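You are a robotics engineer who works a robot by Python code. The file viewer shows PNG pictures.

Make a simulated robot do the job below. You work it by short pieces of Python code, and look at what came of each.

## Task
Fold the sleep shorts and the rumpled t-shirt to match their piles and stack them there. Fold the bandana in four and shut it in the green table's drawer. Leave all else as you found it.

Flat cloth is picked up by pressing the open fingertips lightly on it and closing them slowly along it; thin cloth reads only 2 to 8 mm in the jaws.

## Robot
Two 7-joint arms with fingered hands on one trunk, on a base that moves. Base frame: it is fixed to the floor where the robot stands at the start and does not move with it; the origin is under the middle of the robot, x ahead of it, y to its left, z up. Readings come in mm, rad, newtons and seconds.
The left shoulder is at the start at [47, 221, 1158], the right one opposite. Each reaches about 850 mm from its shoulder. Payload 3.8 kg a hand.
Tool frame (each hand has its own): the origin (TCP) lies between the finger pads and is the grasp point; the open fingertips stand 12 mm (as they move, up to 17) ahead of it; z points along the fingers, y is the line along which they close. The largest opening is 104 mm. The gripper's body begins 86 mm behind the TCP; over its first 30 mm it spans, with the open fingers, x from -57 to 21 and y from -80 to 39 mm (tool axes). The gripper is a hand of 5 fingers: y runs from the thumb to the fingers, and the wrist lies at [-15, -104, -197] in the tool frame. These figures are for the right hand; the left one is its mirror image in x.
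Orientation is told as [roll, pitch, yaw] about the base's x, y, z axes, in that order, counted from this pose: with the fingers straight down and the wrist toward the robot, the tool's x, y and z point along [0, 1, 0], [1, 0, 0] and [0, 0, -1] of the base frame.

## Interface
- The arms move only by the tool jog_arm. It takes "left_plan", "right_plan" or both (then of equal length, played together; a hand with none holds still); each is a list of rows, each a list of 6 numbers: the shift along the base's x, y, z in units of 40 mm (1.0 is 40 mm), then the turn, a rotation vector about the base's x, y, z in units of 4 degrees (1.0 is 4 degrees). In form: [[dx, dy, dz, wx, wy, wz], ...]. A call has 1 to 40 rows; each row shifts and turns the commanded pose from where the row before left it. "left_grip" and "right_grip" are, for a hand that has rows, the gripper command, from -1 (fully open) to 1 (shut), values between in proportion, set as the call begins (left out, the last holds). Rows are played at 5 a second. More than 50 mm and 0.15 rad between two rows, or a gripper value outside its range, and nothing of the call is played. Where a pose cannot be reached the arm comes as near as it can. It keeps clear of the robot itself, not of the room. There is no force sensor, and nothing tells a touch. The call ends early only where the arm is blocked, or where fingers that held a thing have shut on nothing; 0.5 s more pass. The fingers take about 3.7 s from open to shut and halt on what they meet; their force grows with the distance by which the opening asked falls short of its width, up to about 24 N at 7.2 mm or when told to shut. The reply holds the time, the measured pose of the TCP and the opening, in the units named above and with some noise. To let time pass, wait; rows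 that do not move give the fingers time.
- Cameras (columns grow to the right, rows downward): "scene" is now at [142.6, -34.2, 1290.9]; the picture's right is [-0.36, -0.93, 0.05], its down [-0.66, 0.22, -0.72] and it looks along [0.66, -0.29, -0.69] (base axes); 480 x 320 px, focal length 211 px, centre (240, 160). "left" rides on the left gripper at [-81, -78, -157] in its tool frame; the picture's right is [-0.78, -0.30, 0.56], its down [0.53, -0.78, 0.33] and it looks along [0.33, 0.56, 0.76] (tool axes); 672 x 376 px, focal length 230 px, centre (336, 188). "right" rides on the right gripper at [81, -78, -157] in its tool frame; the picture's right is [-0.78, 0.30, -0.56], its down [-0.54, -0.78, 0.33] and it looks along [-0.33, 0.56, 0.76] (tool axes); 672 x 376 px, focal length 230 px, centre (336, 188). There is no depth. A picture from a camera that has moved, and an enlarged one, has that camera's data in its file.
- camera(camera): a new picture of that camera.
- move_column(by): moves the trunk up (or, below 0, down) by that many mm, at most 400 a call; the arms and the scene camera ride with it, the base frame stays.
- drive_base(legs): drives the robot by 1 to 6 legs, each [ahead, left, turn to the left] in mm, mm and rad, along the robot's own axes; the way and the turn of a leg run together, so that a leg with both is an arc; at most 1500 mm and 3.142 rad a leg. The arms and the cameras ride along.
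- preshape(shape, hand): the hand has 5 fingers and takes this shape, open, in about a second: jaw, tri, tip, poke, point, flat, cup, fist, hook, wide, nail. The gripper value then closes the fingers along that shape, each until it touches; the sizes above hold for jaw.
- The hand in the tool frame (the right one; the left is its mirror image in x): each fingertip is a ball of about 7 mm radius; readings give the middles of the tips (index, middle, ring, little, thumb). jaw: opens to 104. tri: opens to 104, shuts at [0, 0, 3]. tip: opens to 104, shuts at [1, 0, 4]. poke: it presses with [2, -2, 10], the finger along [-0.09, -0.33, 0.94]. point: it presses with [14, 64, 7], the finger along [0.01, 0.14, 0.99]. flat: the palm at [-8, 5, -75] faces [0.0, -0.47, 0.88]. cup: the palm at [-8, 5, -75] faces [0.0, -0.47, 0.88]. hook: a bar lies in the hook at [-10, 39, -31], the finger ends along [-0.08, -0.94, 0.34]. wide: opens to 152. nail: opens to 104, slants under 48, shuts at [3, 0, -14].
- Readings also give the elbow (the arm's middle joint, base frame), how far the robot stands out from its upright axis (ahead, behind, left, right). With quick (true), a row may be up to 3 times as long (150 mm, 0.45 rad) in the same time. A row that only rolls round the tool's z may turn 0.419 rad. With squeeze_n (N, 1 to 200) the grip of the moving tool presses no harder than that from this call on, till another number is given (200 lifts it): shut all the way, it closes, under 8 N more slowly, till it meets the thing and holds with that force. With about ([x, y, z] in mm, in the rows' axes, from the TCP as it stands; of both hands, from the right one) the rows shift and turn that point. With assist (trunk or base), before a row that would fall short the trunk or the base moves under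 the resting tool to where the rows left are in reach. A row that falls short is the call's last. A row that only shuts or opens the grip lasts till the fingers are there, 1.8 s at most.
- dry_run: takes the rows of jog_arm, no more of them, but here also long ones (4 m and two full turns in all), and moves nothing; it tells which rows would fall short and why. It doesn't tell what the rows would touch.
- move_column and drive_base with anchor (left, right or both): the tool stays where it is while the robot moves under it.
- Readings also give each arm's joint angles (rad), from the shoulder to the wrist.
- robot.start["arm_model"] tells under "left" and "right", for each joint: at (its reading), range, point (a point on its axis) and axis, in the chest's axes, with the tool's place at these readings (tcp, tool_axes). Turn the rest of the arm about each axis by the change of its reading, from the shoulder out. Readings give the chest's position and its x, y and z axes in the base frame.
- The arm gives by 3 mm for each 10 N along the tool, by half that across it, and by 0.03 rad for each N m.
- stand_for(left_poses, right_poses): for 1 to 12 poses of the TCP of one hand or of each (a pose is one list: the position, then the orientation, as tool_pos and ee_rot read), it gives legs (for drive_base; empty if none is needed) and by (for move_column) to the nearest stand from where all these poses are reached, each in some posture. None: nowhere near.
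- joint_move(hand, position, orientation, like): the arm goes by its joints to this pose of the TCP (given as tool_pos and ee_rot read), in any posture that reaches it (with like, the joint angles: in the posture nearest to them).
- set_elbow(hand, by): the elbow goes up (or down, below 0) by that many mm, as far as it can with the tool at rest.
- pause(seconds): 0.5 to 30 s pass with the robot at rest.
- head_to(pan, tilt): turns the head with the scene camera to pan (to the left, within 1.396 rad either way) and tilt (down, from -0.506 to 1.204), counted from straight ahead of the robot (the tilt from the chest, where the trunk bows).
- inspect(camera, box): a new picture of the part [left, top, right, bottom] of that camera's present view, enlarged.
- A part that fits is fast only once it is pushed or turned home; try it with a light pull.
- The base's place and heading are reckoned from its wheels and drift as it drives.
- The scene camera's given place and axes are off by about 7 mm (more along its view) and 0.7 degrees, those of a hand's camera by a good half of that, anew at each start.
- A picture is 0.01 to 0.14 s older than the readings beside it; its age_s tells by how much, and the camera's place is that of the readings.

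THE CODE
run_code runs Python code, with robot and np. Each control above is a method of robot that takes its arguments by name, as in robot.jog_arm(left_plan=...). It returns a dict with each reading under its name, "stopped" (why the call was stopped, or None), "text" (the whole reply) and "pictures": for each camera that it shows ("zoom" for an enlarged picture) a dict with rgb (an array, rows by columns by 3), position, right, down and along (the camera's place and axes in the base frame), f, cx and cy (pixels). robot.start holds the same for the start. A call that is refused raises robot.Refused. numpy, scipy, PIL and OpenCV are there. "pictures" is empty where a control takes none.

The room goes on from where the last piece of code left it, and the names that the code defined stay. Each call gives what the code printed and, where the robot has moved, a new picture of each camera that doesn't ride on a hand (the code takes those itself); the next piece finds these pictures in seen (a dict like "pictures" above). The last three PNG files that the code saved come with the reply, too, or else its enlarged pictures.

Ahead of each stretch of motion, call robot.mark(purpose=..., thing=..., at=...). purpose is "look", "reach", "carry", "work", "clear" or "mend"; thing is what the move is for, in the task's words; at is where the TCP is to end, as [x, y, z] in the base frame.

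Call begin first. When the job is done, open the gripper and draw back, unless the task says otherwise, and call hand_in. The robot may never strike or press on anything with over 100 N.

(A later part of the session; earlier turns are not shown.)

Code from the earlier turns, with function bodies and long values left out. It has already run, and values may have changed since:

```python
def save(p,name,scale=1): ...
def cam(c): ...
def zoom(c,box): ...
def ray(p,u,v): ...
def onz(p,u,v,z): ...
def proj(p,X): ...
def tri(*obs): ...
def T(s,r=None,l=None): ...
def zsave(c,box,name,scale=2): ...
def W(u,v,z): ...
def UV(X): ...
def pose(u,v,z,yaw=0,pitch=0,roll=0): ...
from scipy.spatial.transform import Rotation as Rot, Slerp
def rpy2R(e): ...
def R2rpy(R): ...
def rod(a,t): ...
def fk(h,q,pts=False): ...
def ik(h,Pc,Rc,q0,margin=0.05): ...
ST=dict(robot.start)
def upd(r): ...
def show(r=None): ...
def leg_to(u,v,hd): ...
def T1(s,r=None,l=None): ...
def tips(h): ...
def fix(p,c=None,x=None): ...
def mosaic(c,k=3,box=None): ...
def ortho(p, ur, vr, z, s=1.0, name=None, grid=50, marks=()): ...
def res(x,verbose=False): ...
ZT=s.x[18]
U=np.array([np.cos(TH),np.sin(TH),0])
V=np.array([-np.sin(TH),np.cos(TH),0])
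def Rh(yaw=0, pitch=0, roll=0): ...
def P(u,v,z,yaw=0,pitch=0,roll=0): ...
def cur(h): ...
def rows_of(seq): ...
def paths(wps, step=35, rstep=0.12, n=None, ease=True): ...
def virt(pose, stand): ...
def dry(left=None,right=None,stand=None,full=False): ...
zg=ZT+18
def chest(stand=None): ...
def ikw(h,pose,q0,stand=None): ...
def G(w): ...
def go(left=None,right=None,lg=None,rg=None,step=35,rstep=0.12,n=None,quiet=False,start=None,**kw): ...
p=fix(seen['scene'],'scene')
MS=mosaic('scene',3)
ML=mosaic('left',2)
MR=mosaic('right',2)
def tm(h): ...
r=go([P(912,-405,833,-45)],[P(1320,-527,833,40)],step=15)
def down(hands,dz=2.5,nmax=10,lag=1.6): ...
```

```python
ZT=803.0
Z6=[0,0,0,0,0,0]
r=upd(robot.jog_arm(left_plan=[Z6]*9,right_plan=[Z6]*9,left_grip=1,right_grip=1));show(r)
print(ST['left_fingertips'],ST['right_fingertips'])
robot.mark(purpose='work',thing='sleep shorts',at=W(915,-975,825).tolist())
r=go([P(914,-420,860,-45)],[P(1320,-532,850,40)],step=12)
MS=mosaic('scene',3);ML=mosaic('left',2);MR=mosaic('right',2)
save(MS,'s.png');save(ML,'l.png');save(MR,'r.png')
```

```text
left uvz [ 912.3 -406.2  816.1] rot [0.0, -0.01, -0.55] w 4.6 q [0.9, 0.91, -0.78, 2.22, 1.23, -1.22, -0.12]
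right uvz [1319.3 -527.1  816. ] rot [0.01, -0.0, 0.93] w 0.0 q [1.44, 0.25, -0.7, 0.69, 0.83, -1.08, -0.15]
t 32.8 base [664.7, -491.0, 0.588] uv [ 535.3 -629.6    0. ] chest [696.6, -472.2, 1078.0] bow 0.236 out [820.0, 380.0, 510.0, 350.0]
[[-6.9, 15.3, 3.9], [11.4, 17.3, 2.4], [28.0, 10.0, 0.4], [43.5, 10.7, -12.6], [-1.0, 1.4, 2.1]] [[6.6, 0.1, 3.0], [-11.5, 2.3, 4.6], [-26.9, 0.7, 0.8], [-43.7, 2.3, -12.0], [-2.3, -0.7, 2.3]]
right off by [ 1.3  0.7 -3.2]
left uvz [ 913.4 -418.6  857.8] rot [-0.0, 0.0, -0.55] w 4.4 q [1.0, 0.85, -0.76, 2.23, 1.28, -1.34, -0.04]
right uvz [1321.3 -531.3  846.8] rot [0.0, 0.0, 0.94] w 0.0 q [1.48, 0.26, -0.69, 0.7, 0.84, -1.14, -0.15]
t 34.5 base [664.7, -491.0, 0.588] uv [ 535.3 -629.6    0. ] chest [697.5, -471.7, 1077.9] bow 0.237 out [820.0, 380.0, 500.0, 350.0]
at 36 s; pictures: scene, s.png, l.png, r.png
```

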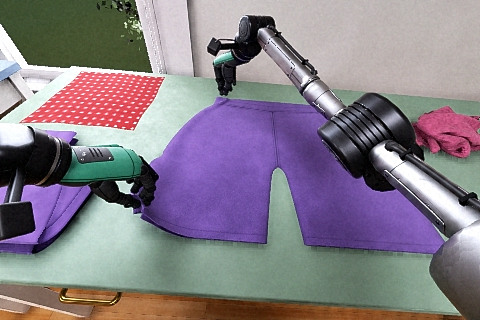

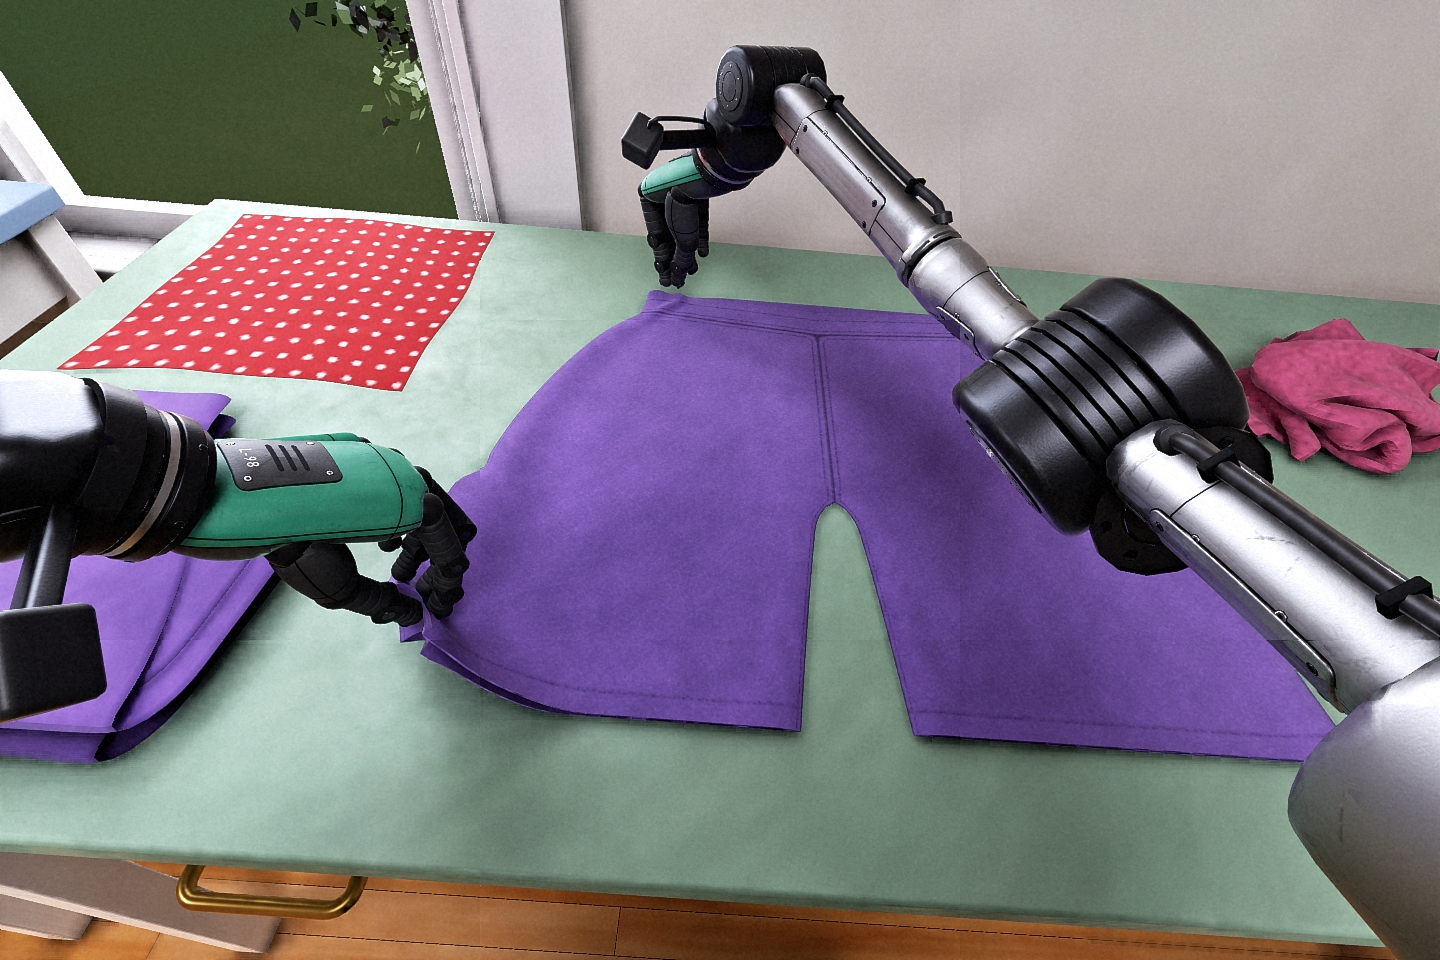

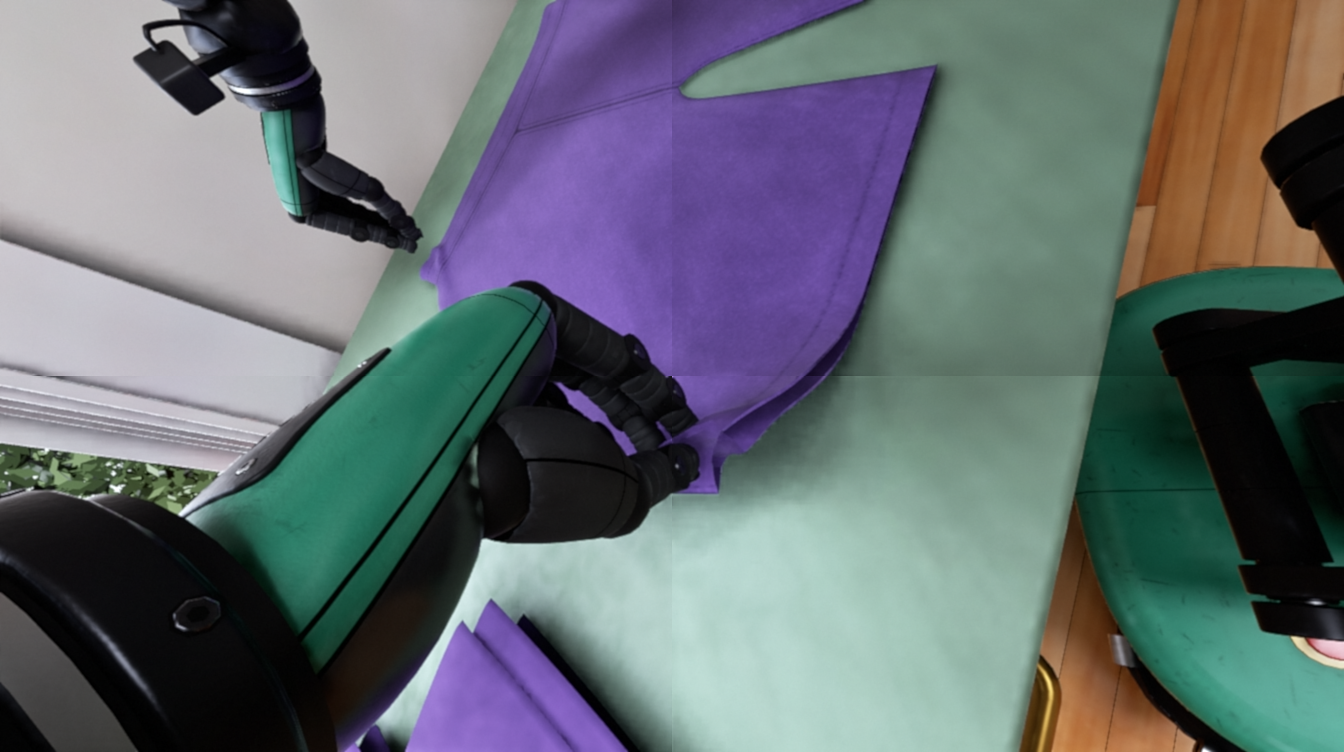

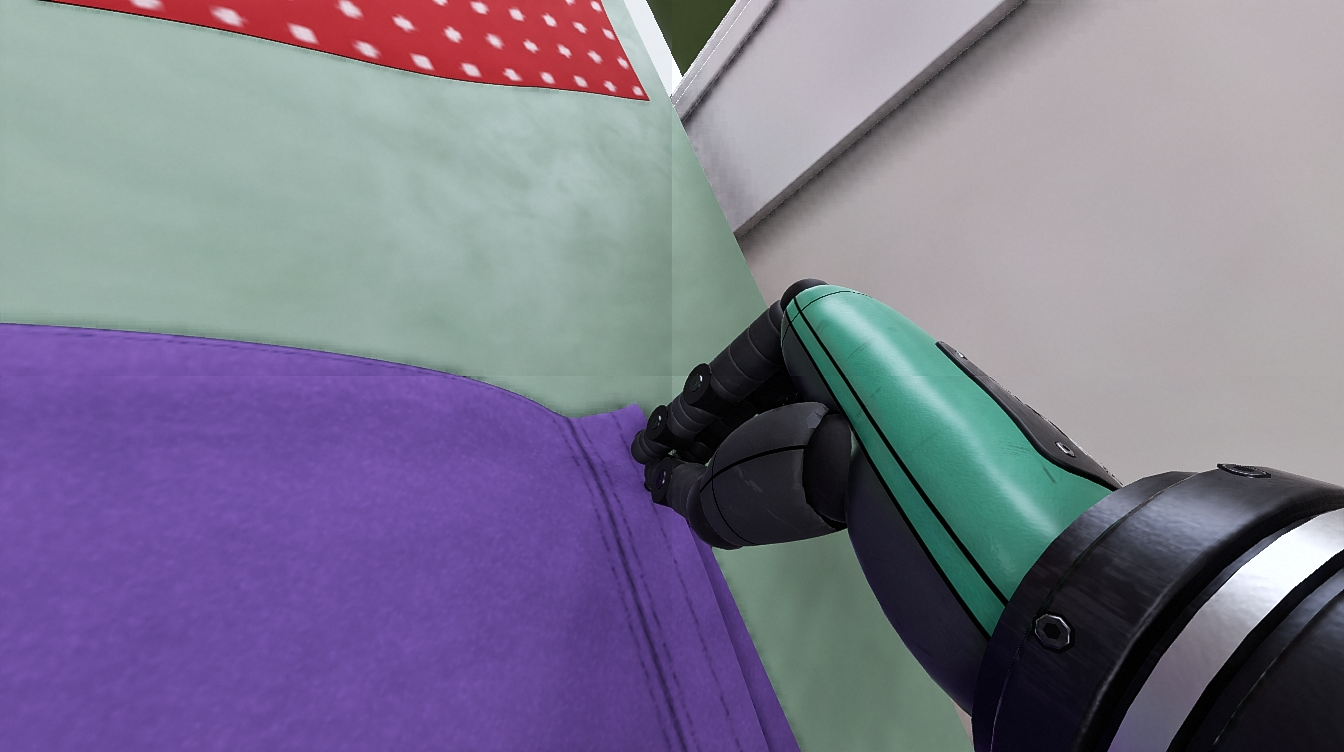

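```python
b=ortho(MR,(1200,1450),(-650,-400),ZT+5,.35,'r.png',marks=tm('right'))
zsave('scene',[190,70,260,117],'a.png');zsave('left',[290,180,420,260],'b.png',1.5)
```

```text
at 36 s; pictures: r.png, a.png, b.png
```

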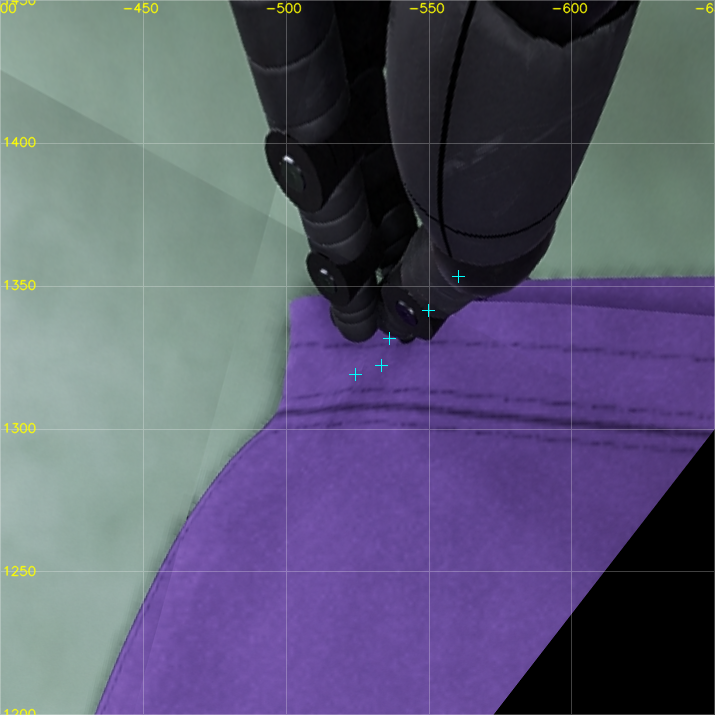

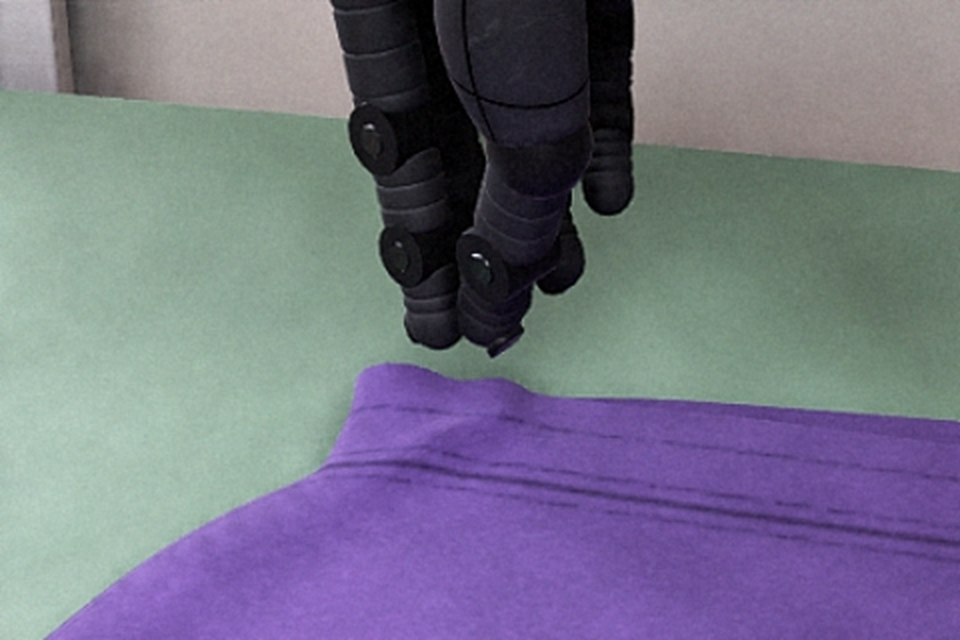

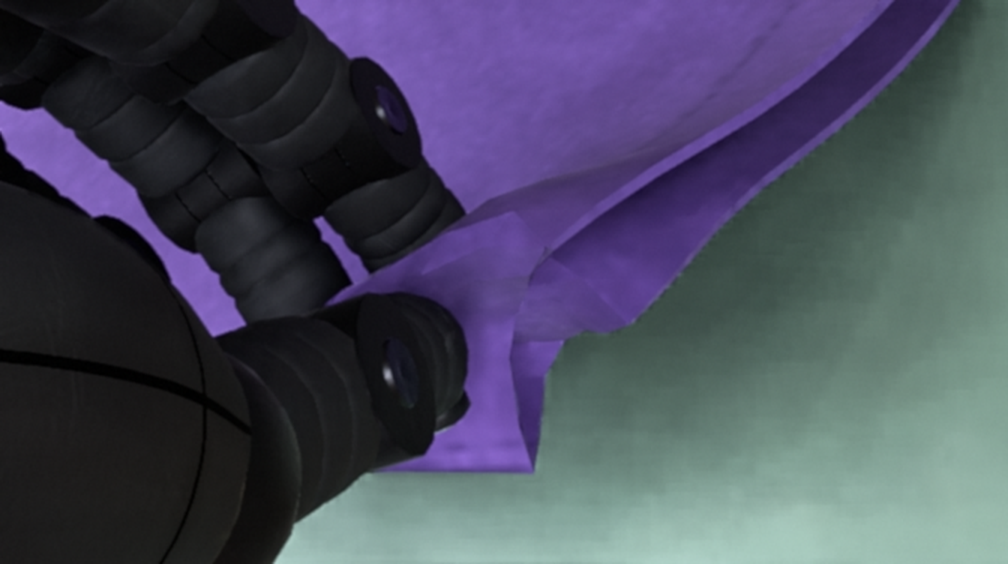

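```python
CMD={}
def cmdpose(h):
    c=cur(h)
    if h in CMD and np.linalg.norm(CMD[h][0]-c[0])<9 and Rot.from_matrix(CMD[h][1]@c[1].T).magnitude()<.08: return CMD[h]
    return c
def go(left=None,right=None,lg=None,rg=None,step=35,rstep=0.12,n=None,quiet=False,hold=0,**kw):
    wps={h:[cmdpose(h)]+list(w) for h,w in(('left',left),('right',right)) if w}
    rows=paths(wps,step,rstep,n)
    for h in rows: rows[h]=rows[h]+[Z6]*hold
    N=len(next(iter(rows.values())))
    if lg is not None: kw['left_grip']=lg
    if rg is not None: kw['right_grip']=rg
    for i in range(0,N,40):
        r=upd(robot.jog_arm(**kw,**{h+'_plan':rows[h][i:i+40] for h in rows}))
        if r['stopped']: break
    for h in wps:
        e=cur(h)[0]-wps[h][-1][0];CMD[h]=wps[h][-1]
        if np.linalg.norm(e)>2: print(h,'off by',UV(e))
        if r['stopped']: CMD.pop(h,None)
    if r['stopped']: print('STOPPED',r['stopped'])
    if not quiet: show()
    return r
def grip(lg=None,rg=None,n=9,**kw):
    for h,g in(('left',lg),('right',rg)):
        if g is not None: kw[h+'_plan']=[Z6]*n;kw[h+'_grip']=g
    r=upd(robot.jog_arm(**kw))
    if r['stopped']: print('STOPPED',r['stopped'])
    print('widths',ST['left_grip_width'],ST['right_grip_width']);return r
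def drive(u,v,hd=0,**kw):
    r=upd(robot.drive_base(legs=[leg_to(u,v,np.radians(hd))],**kw));CMD.clear();show(r);return r
robot.mark(purpose='mend',thing='sleep shorts',at=W(1300,-538,814).tolist())
r=go(right=[P(1300,-538,835,35)],rg=G(72),n=12)
r=go(right=[P(1300,-538,813,35)],step=8)
print(ST['right_fingertips'])
MR=mosaic('right',2);b=ortho(MR,(1200,1450),(-650,-400),ZT+5,.35,'r.png',marks=tm('right'))
r=grip(rg=1,n=13);print(ST['right_fingertips'])
zsave('scene',[190,70,260,117],'a.png')
```

```text
left uvz [ 913.2 -418.6  857.4] rot [-0.0, 0.0, -0.55] w 4.4 q [1.0, 0.85, -0.76, 2.23, 1.28, -1.34, -0.04]
right uvz [1299.6 -538.8  835.3] rot [-0.0, 0.0, 0.84] w 69.7 q [1.37, 0.37, -0.74, 0.98, 0.78, -1.18, 0.09]
t 39.1 base [664.7, -491.0, 0.588] uv [ 535.3 -629.6    0. ] chest [697.6, -471.7, 1077.4] bow 0.238 out [820.0, 380.0, 500.0, 380.0]
right off by [-0.8 -0.4  2.7]
left uvz [ 912.9 -418.5  857.5] rot [-0.0, 0.0, -0.55] w 4.4 q [1.0, 0.85, -0.76, 2.23, 1.28, -1.34, -0.04]
right uvz [1299.2 -538.4  815.7] rot [-0.0, -0.0, 0.84] w 69.7 q [1.34, 0.36, -0.74, 0.98, 0.78, -1.14, 0.09]
t 40.6 base [664.7, -491.0, 0.588] uv [ 535.3 -629.6    0. ] chest [697.2, -471.8, 1077.5] bow 0.237 out [820.0, 380.0, 500.0, 380.0]
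[[6.3, 42.7, 3.8], [-11.1, 42.2, 4.4], [-26.7, 44.0, -0.2], [-41.8, 43.3, -13.7], [-0.2, -44.3, 2.3]]
widths 4.4 0.0
[[5.4, 3.0, 3.6], [-11.0, 4.0, 4.3], [-26.8, 0.6, 0.7], [-43.0, 41.1, -12.7], [0.3, -12.9, 3.1]]
at 47 s; pictures: scene, r.png, a.png
```

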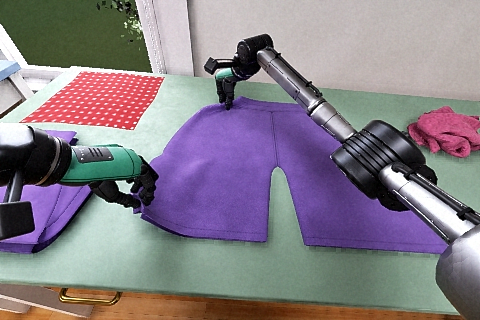

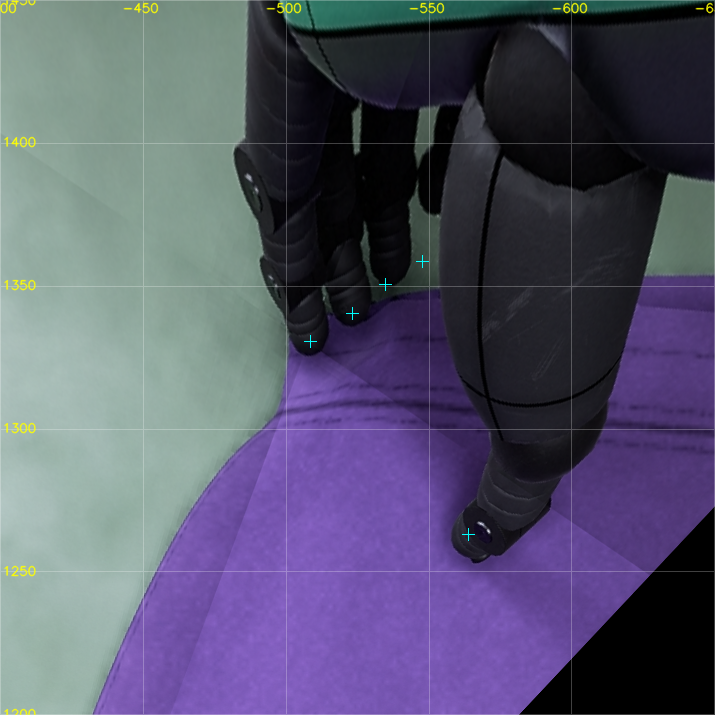

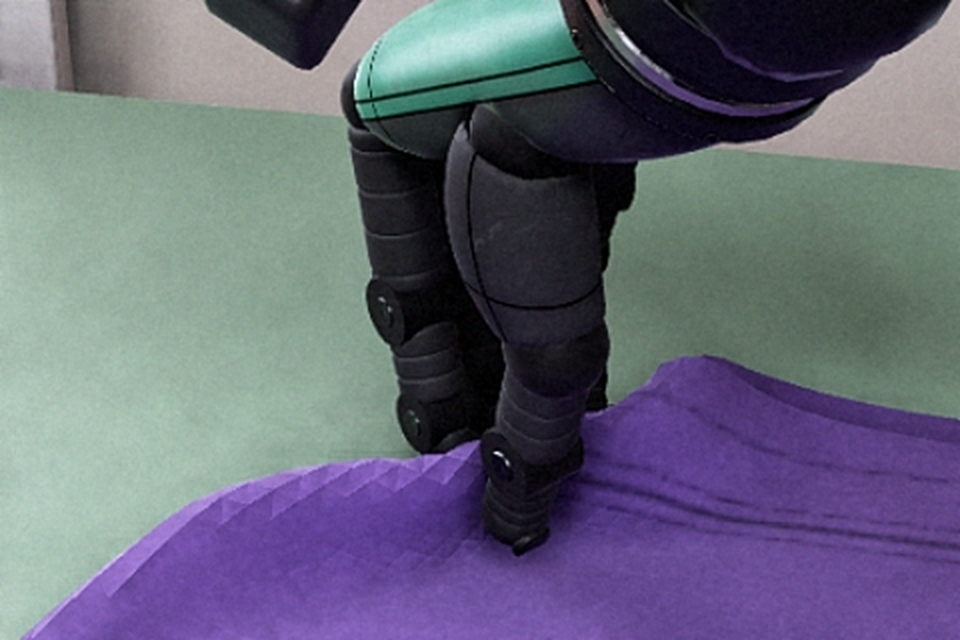

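```python
robot.mark(purpose='work',thing='sleep shorts',at=W(1300,-855,825).tolist())
r=go(right=[P(1302,-542,855,35)],step=12);print(ST['right_fingertips'])
zsave('scene',[180,60,280,127],'a.png');zsave('right',[230,140,450,300],'b.png',1.5)
```

```text
left uvz [ 913.3 -418.7  857.6] rot [-0.0, 0.0, -0.55] w 4.4 q [1.0, 0.85, -0.76, 2.23, 1.28, -1.34, -0.04]
right uvz [1301.4 -542.6  855.6] rot [-0.01, 0.0, 0.84] w 0.0 q [1.4, 0.37, -0.73, 0.99, 0.79, -1.22, 0.08]
t 48.0 base [664.7, -491.0, 0.588] uv [ 535.3 -629.6    0. ] chest [697.6, -471.7, 1077.4] bow 0.238 out [810.0, 380.0, 500.0, 390.0]
[[7.1, 3.7, 3.6], [-11.0, 4.0, 4.3], [-26.8, 0.6, 0.7], [-43.0, 41.1, -12.7], [1.0, -13.7, 3.5]]
at 49 s; pictures: scene, a.png, b.png
```

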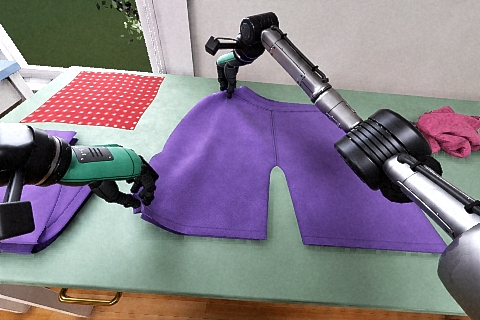

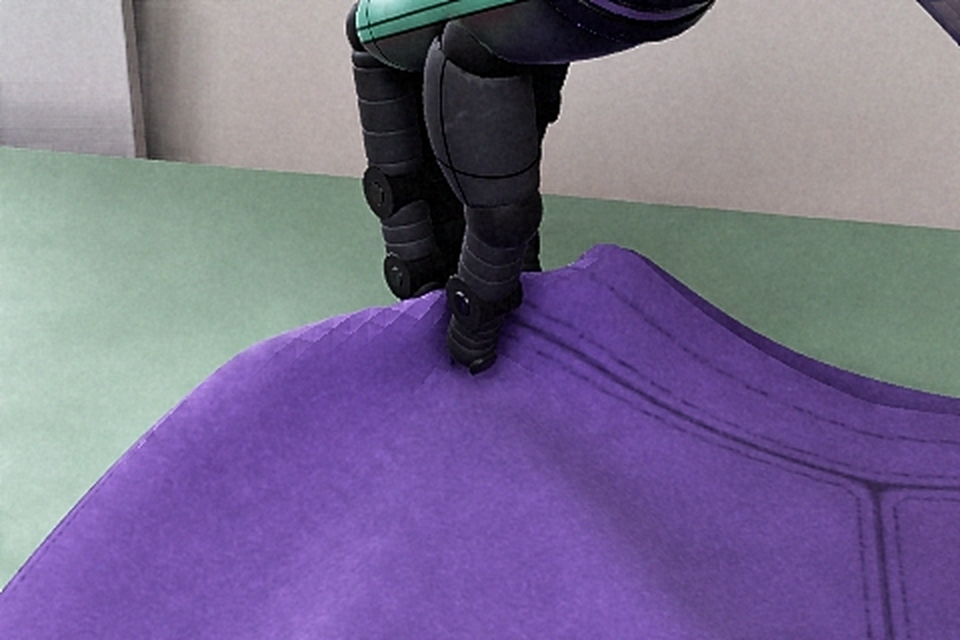

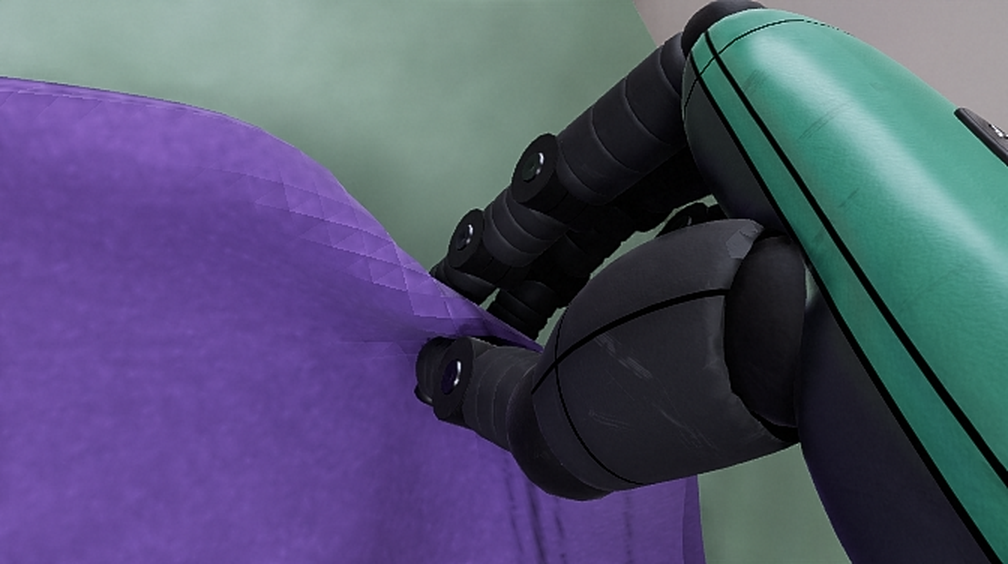

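```python
def PR(u,v,z,yaw,fwd=0,left=0):
    # hand yawed, then its fingers leaned forward (+u) and to the left (+v), degrees
    R=Rot.from_rotvec(np.radians(-fwd*V+left*U)).as_matrix()@Rh(yaw);return (W(u,v,z),R)
print(UV(PR(0,0,0,0,20,0)[1][:,2]*100),UV(PR(0,0,0,0,0,20)[1][:,2]*100))
A_l=[P(915,-460,940,-55),P(918,-520,1000,-70)];A_r=[PR(1285,-570,885,48,4),PR(1275,-612,915,62,10)]
dry(A_l,A_r)
B_l=[P(918,-820,1000,-70),P(916,-905,930,-90),P(914,-962,828,-105)];B_r=[PR(1275,-772,915,62,10),PR(1273,-800,875,85,18,10),PR(1270,-818,830,100,22,20)]
dry(B_l,B_r,(535,-930,20))
for a in B_l: print(ikw('left',a,ST['left_joint angles'],(535,-930,20)))
for a in B_r: print(ikw('right',a,ST['right_joint angles'],(535,-930,20)))
```

```text
[ 34.2   0.  -94. ] [ -0.   34.2 -94. ]
every row is in reach
every row is in reach
(array([ 1.4,  0.4, -0.8,  2. ,  1.6, -1.6, -0.1]), np.float64(0.0031911579986687766), np.float64(2.513604536138159e-05), array([769.8, -35. , 988.4]))
(array([ 1.3,  0.2, -0.9,  1.9,  1.5, -1.6, -0.4]), np.float64(0.004174470632633082), np.float64(3.197900731835267e-05), array([809.2, -86.9, 952.8]))
(array([ 1.2,  0.1, -1.1,  1.7,  1.4, -1.5, -0.8]), np.float64(0.006135767652888177), np.float64(4.2186529876304996e-05), array([ 817.5, -134.2,  911.3]))
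(array([ 1.5,  0.3, -0.7,  1. ,  0.9, -1.2, -0.4]), np.float64(0.0027183953192223336), np.float64(2.270793793417174e-05), array([1116.9, -527.6, 1000.5]))
(array([ 1.3,  0.4, -0.6,  1.1,  1.2, -1.1, -1. ]), np.float64(0.004496877576057869), np.float64(5.060722968523691e-05), array([1114.9, -567.1,  956.1]))
(array([ 1.2,  0.4, -0.4,  1. ,  1.4, -1.2, -1.5]), np.float64(0.007191385655740005), np.float64(7.479988856921304e-05), array([1101.9, -576.1,  925.7]))
at 49 s; pictures: scene
```

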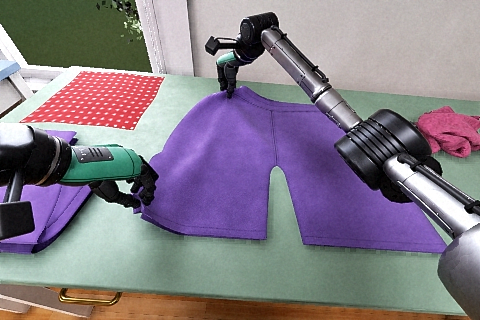

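```python
r=go(A_l,A_r,step=28)
r=drive(535,-790,20)
MS=mosaic('scene',2);save(MS,'s.png')
save(cam('left'),'l.png',1.5);save(cam('right'),'r.png',1.5)
```

```text
left uvz [ 918.  -521.3  999.9] rot [0.0, 0.0, -1.0] w 4.4 q [1.44, 0.41, -0.78, 1.99, 1.58, -1.64, -0.14]
right uvz [1274.2 -612.8  915.9] rot [-0.16, -0.09, 1.32] w 0.0 q [1.31, 0.63, -0.59, 1.31, 1.1, -1.3, -0.44]
t 50.5 base [664.7, -491.0, 0.588] uv [ 535.3 -629.6    0. ] chest [697.8, -472.0, 1077.4] bow 0.238 out [760.0, 380.0, 390.0, 460.0]
left uvz [ 918.5 -682.8  999.9] rot [0.0, 0.0, -1.01] w 4.4 q [1.44, 0.41, -0.78, 1.99, 1.58, -1.63, -0.14]
right uvz [1273.8 -777.8  915.8] rot [-0.16, -0.08, 1.3] w 0.0 q [1.31, 0.63, -0.59, 1.31, 1.1, -1.31, -0.44]
t 52.8 base [699.7, -644.5, 0.574] uv [ 534.3 -787.     0. ] chest [733.3, -626.4, 1077.5] bow 0.237 out [760.0, 350.0, 390.0, 460.0]
at 54 s; pictures: scene, s.png, l.png, r.png
```

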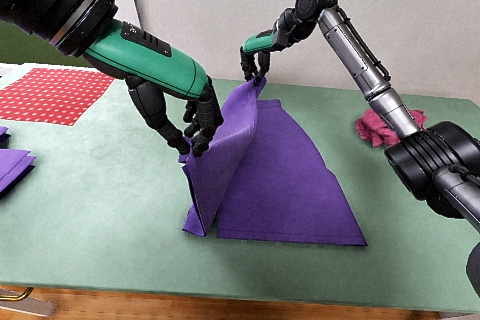

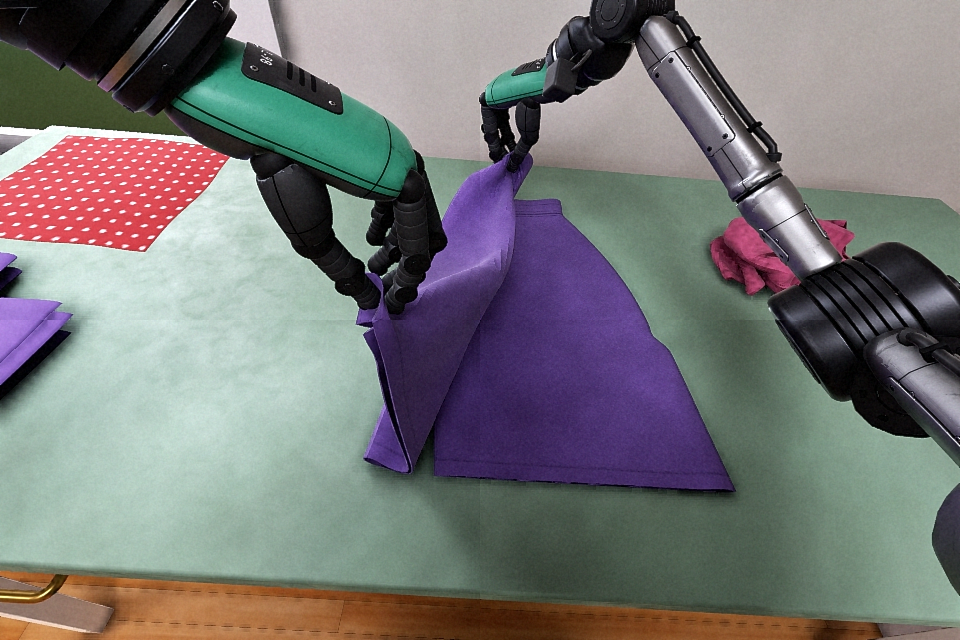

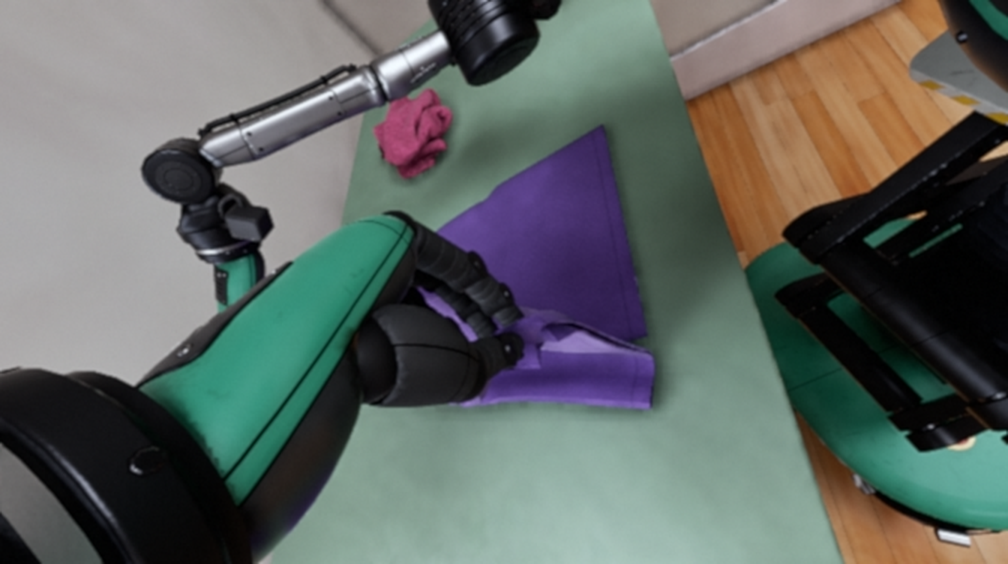

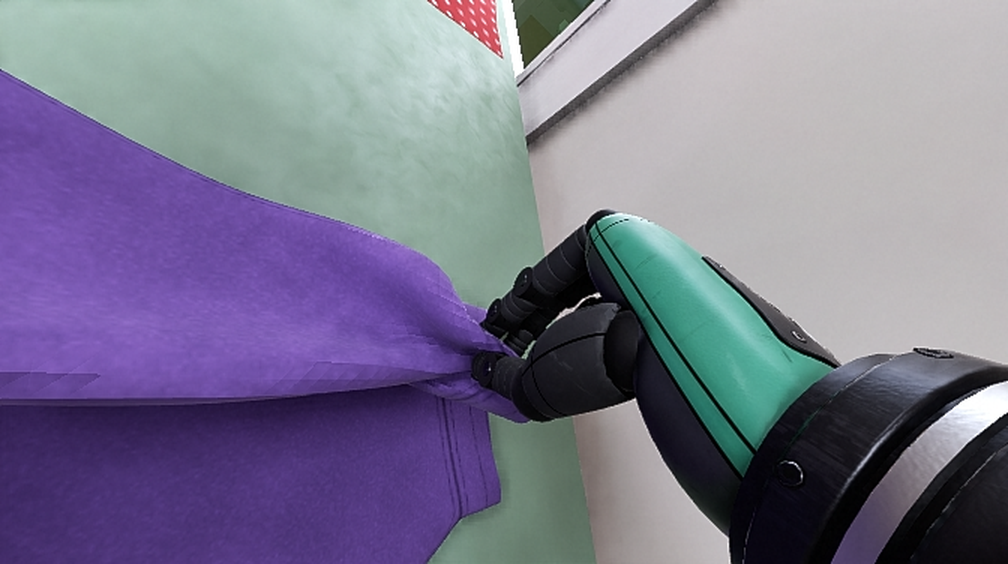

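```python
r=drive(535,-925,20,anchor='right')
MS=mosaic('scene',3);save(MS,'s.png')
_=ortho(MS,(800,1450),(-1150,-550),ZT+5,.7,'o.png',50,marks=[UV(cur('left')[0]),UV(cur('right')[0])])
MR=mosaic('right',2);b=ortho(MR,(1050,1450),(-1000,-600),ZT+5,.6,'r.png',marks=tm('right'))
```

```text
left uvz [ 917.9 -819.7  999.7] rot [0.0, -0.0, -1.0] w 4.4 q [1.44, 0.41, -0.78, 1.99, 1.58, -1.63, -0.14]
right uvz [1272.6 -777.8  915.9] rot [-0.16, -0.08, 1.31] w 0.0 q [1.47, 0.3, -0.72, 1.03, 0.94, -1.23, -0.34]
t 57.6 base [732.7, -781.3, 0.58] uv [ 535.3 -927.8    0. ] chest [765.0, -762.0, 1077.4] bow 0.238 out [810.0, 360.0, 390.0, 370.0]
at 58 s; pictures: scene, s.png, o.png, r.png
```

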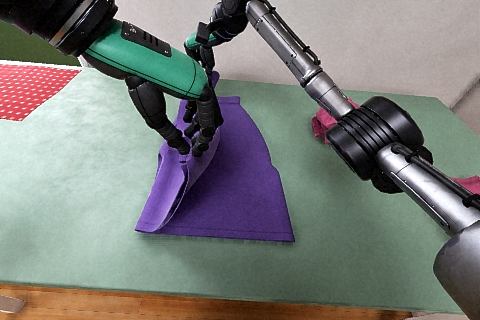

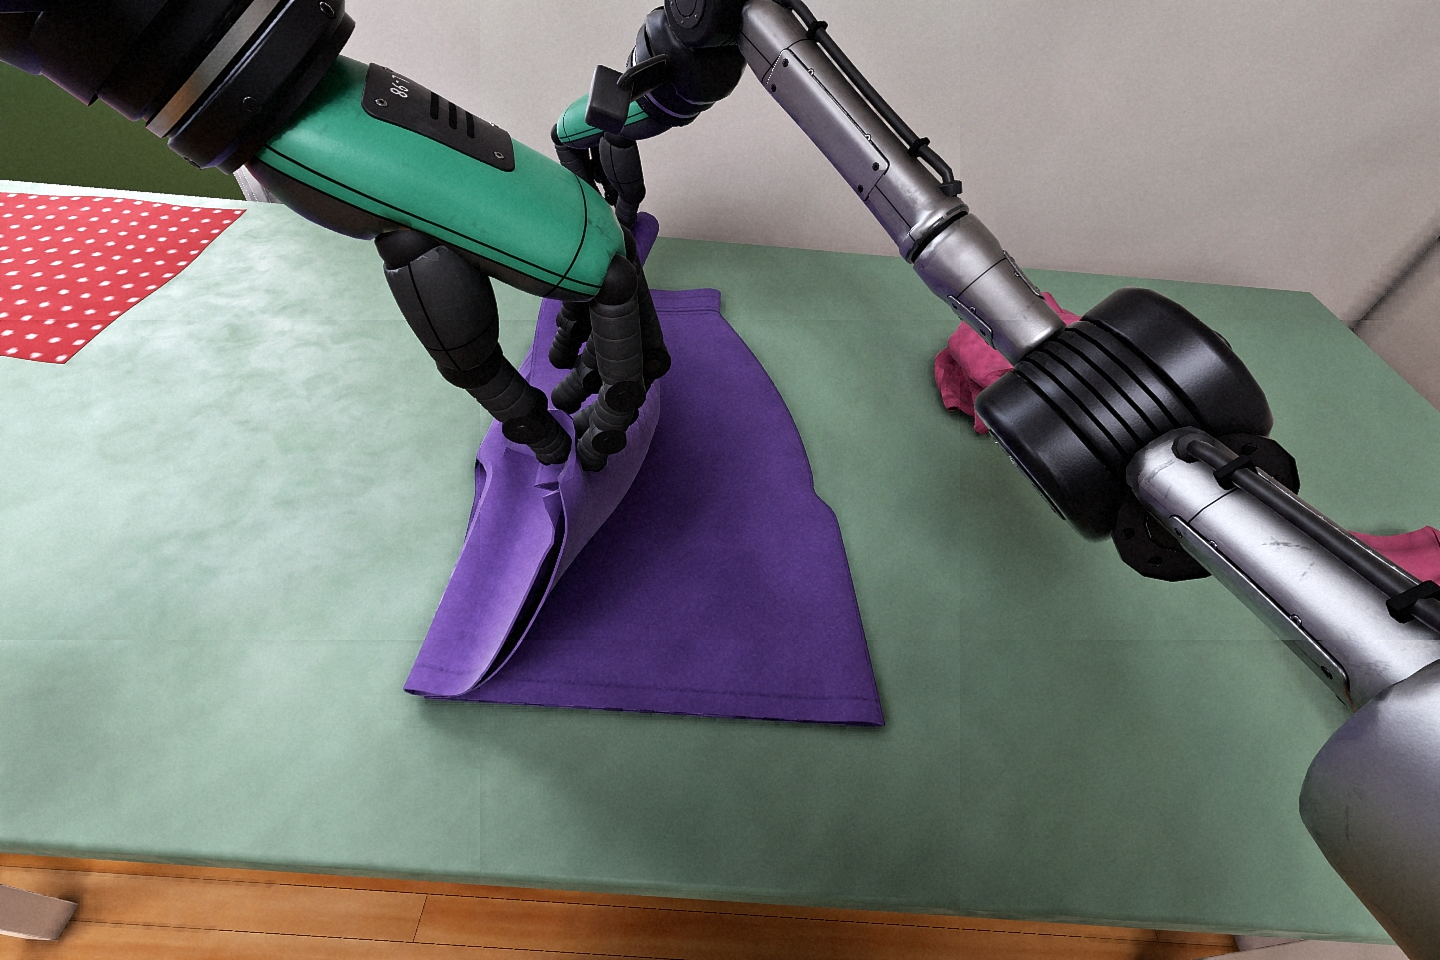

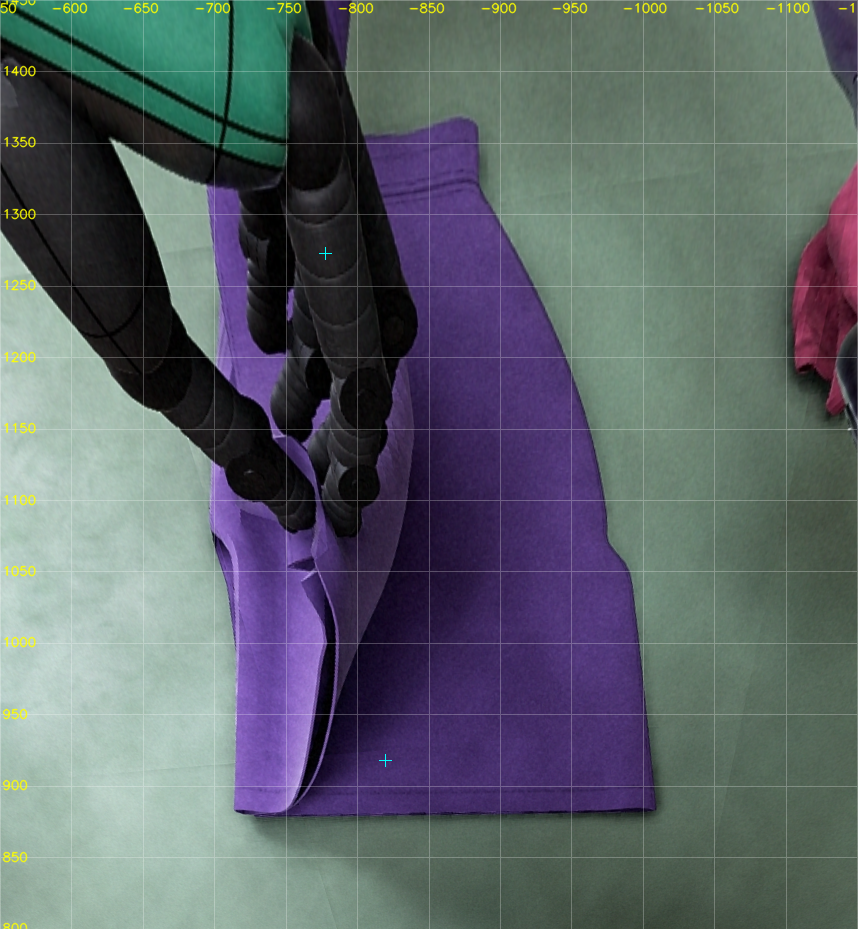

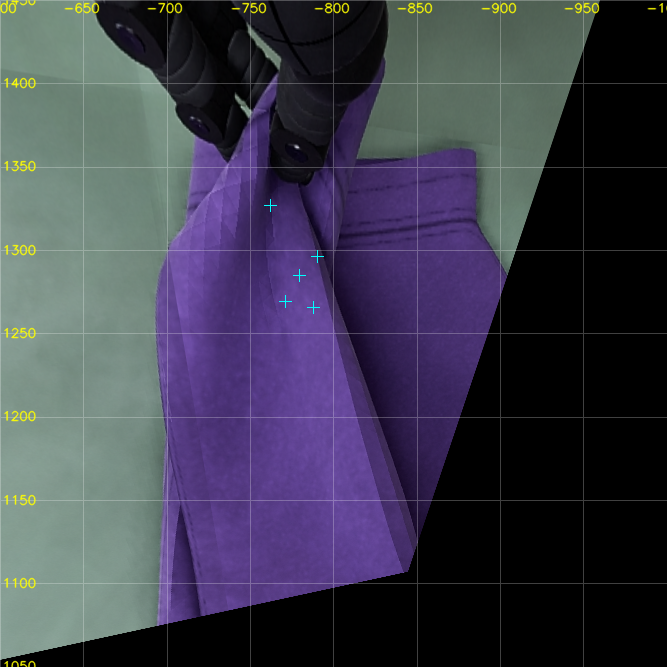

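```python
r=go([P(917,-905,935,-88),P(916,-970,842,-105)],[PR(1275,-803,880,85,18,10),PR(1277,-825,840,100,22,20)],step=25,rstep=.1)
MS=mosaic('scene',3);save(MS,'s.png')
_=ortho(MS,(800,1450),(-1150,-550),ZT+12,.7,'o.png',50,marks=[UV(cur('left')[0]),UV(cur('right')[0])])
MR=mosaic('right',2);save(MR,'r.png')
```

```text
left uvz [ 915.5 -969.9  841.8] rot [-0.0, 0.0, -1.6] w 4.4 q [1.27, 0.04, -1.15, 1.66, 1.48, -1.48, -0.73]
right uvz [1276.5 -825.7  840.2] rot [-0.45, -0.27, 2.04] w 0.0 q [1.21, 0.42, -0.49, 0.98, 1.46, -1.16, -1.49]
t 60.4 base [732.7, -781.3, 0.58] uv [ 535.3 -927.8    0. ] chest [764.9, -762.4, 1077.4] bow 0.237 out [780.0, 360.0, 350.0, 400.0]
at 61 s; pictures: scene, s.png, o.png, r.png
```

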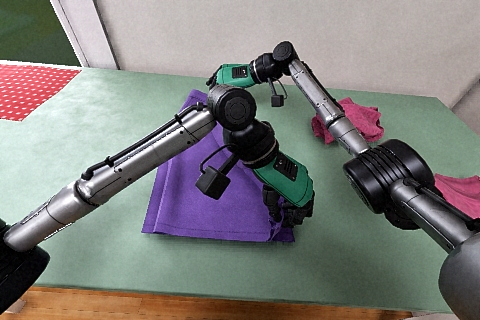

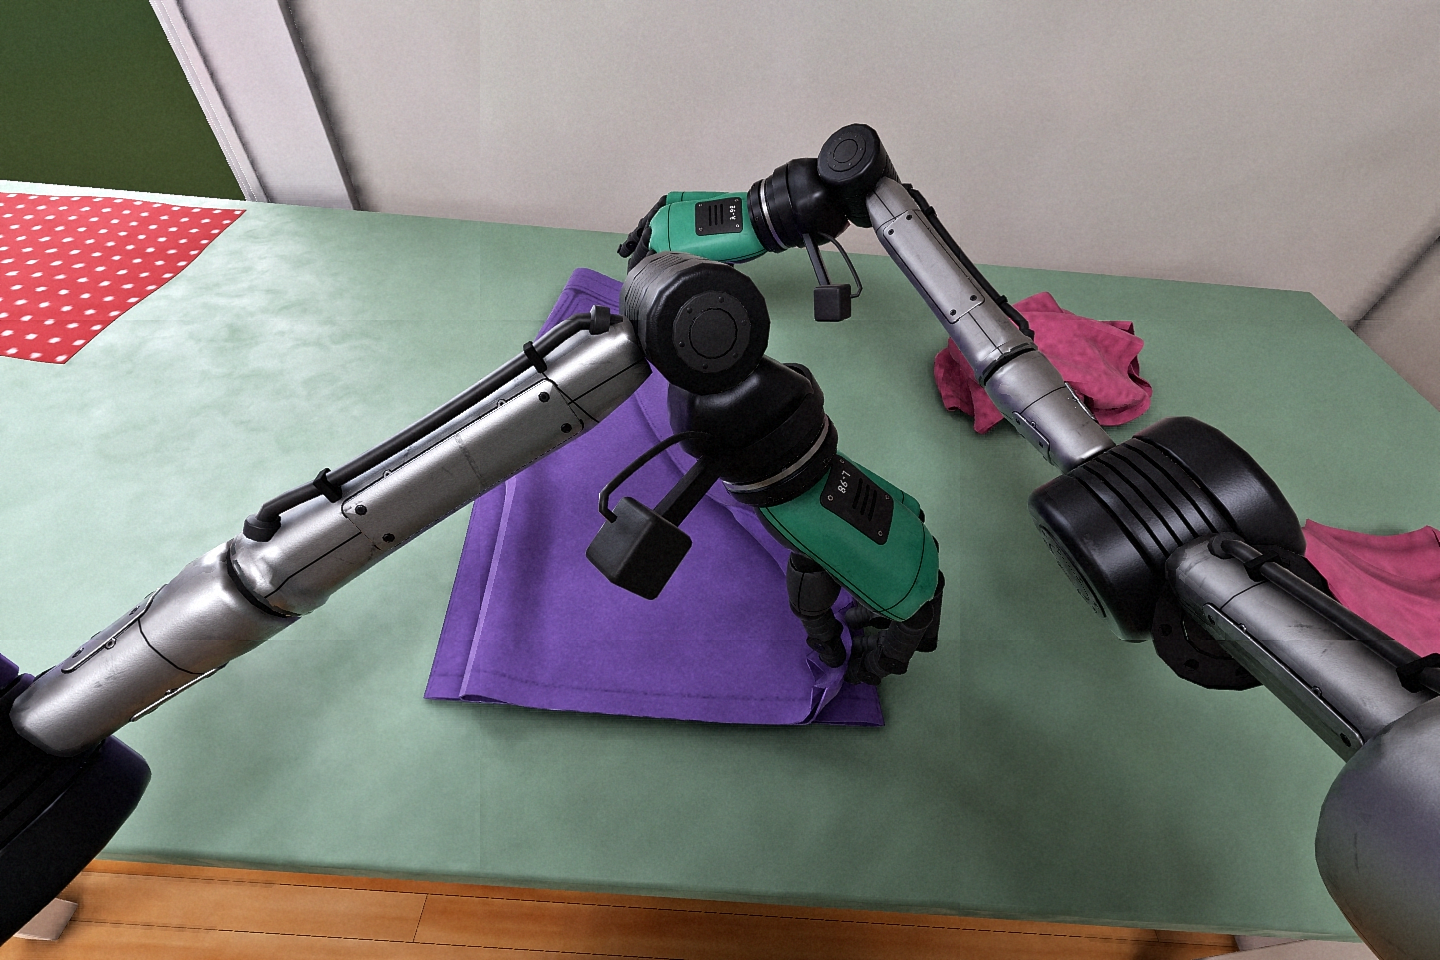

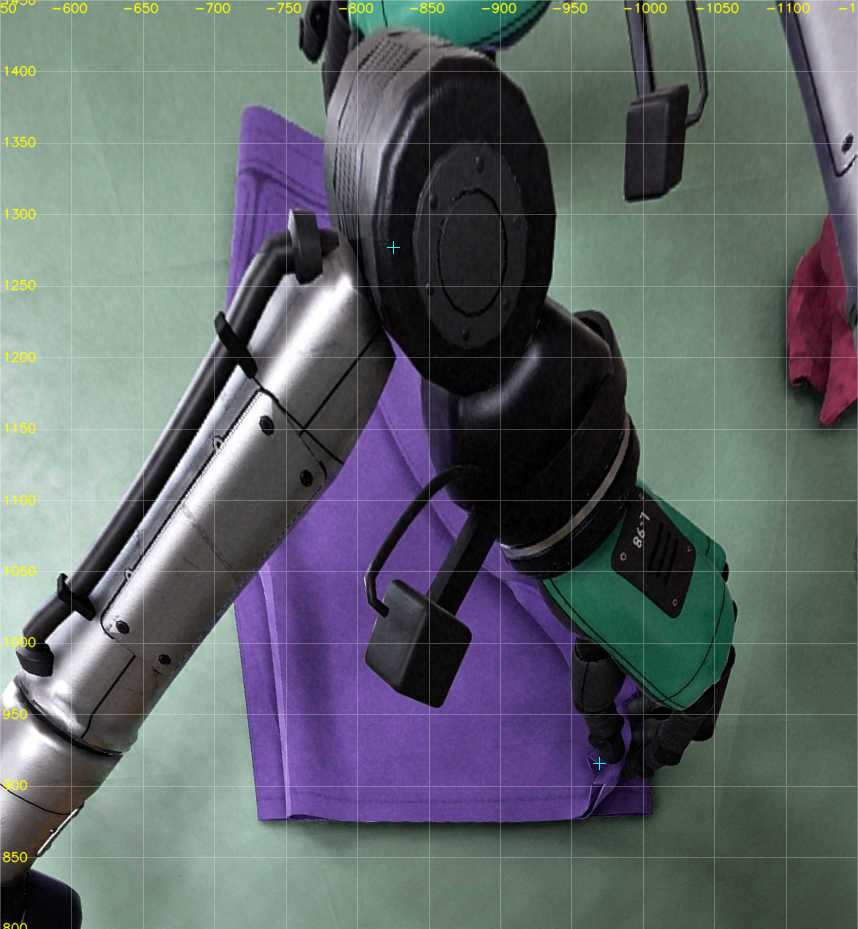

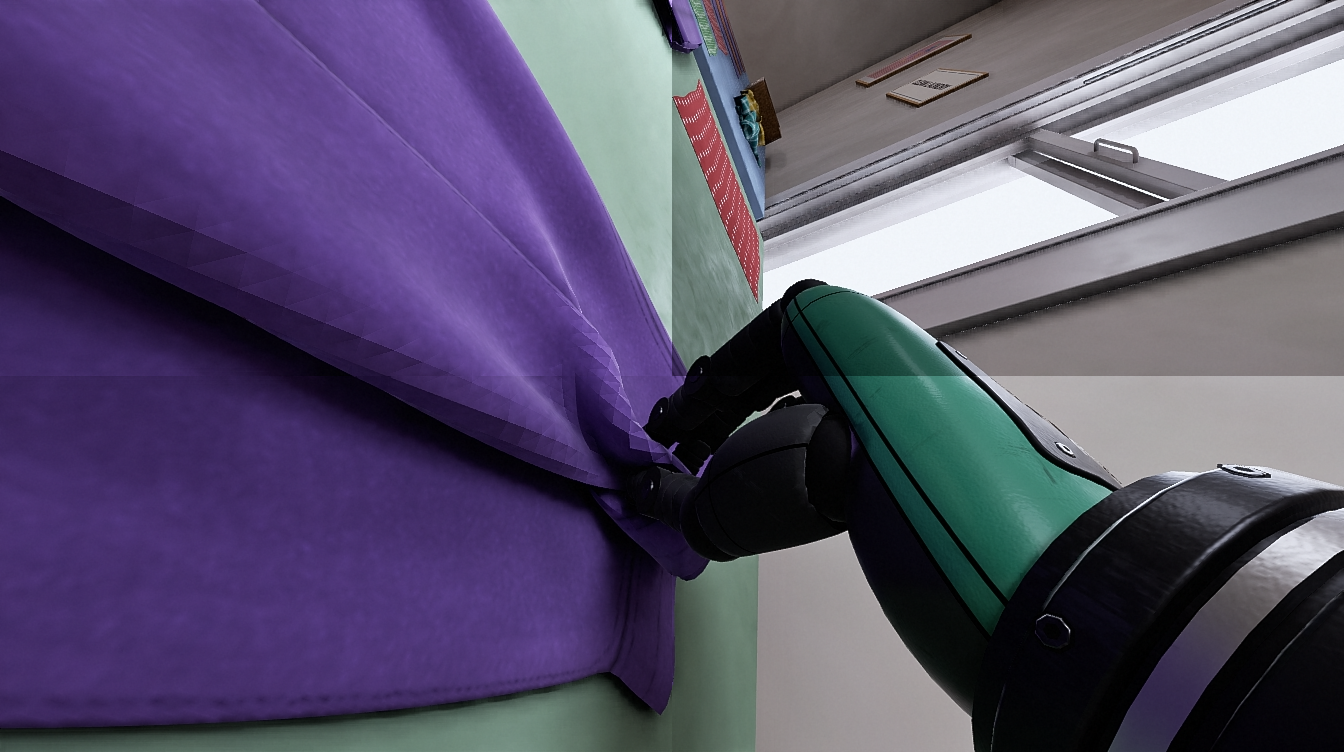

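```python
ML=mosaic('left',2);save(ML,'l.png')
b=ortho(MR,(850,1450),(-1050,-600),ZT+20,.7,'r.png',marks=tm('right'))
b=ortho(ML,(850,1450),(-1050,-600),ZT+20,.7,'o.png',marks=tm('left'))
```

```text
at 61 s; pictures: l.png, r.png, o.png
```

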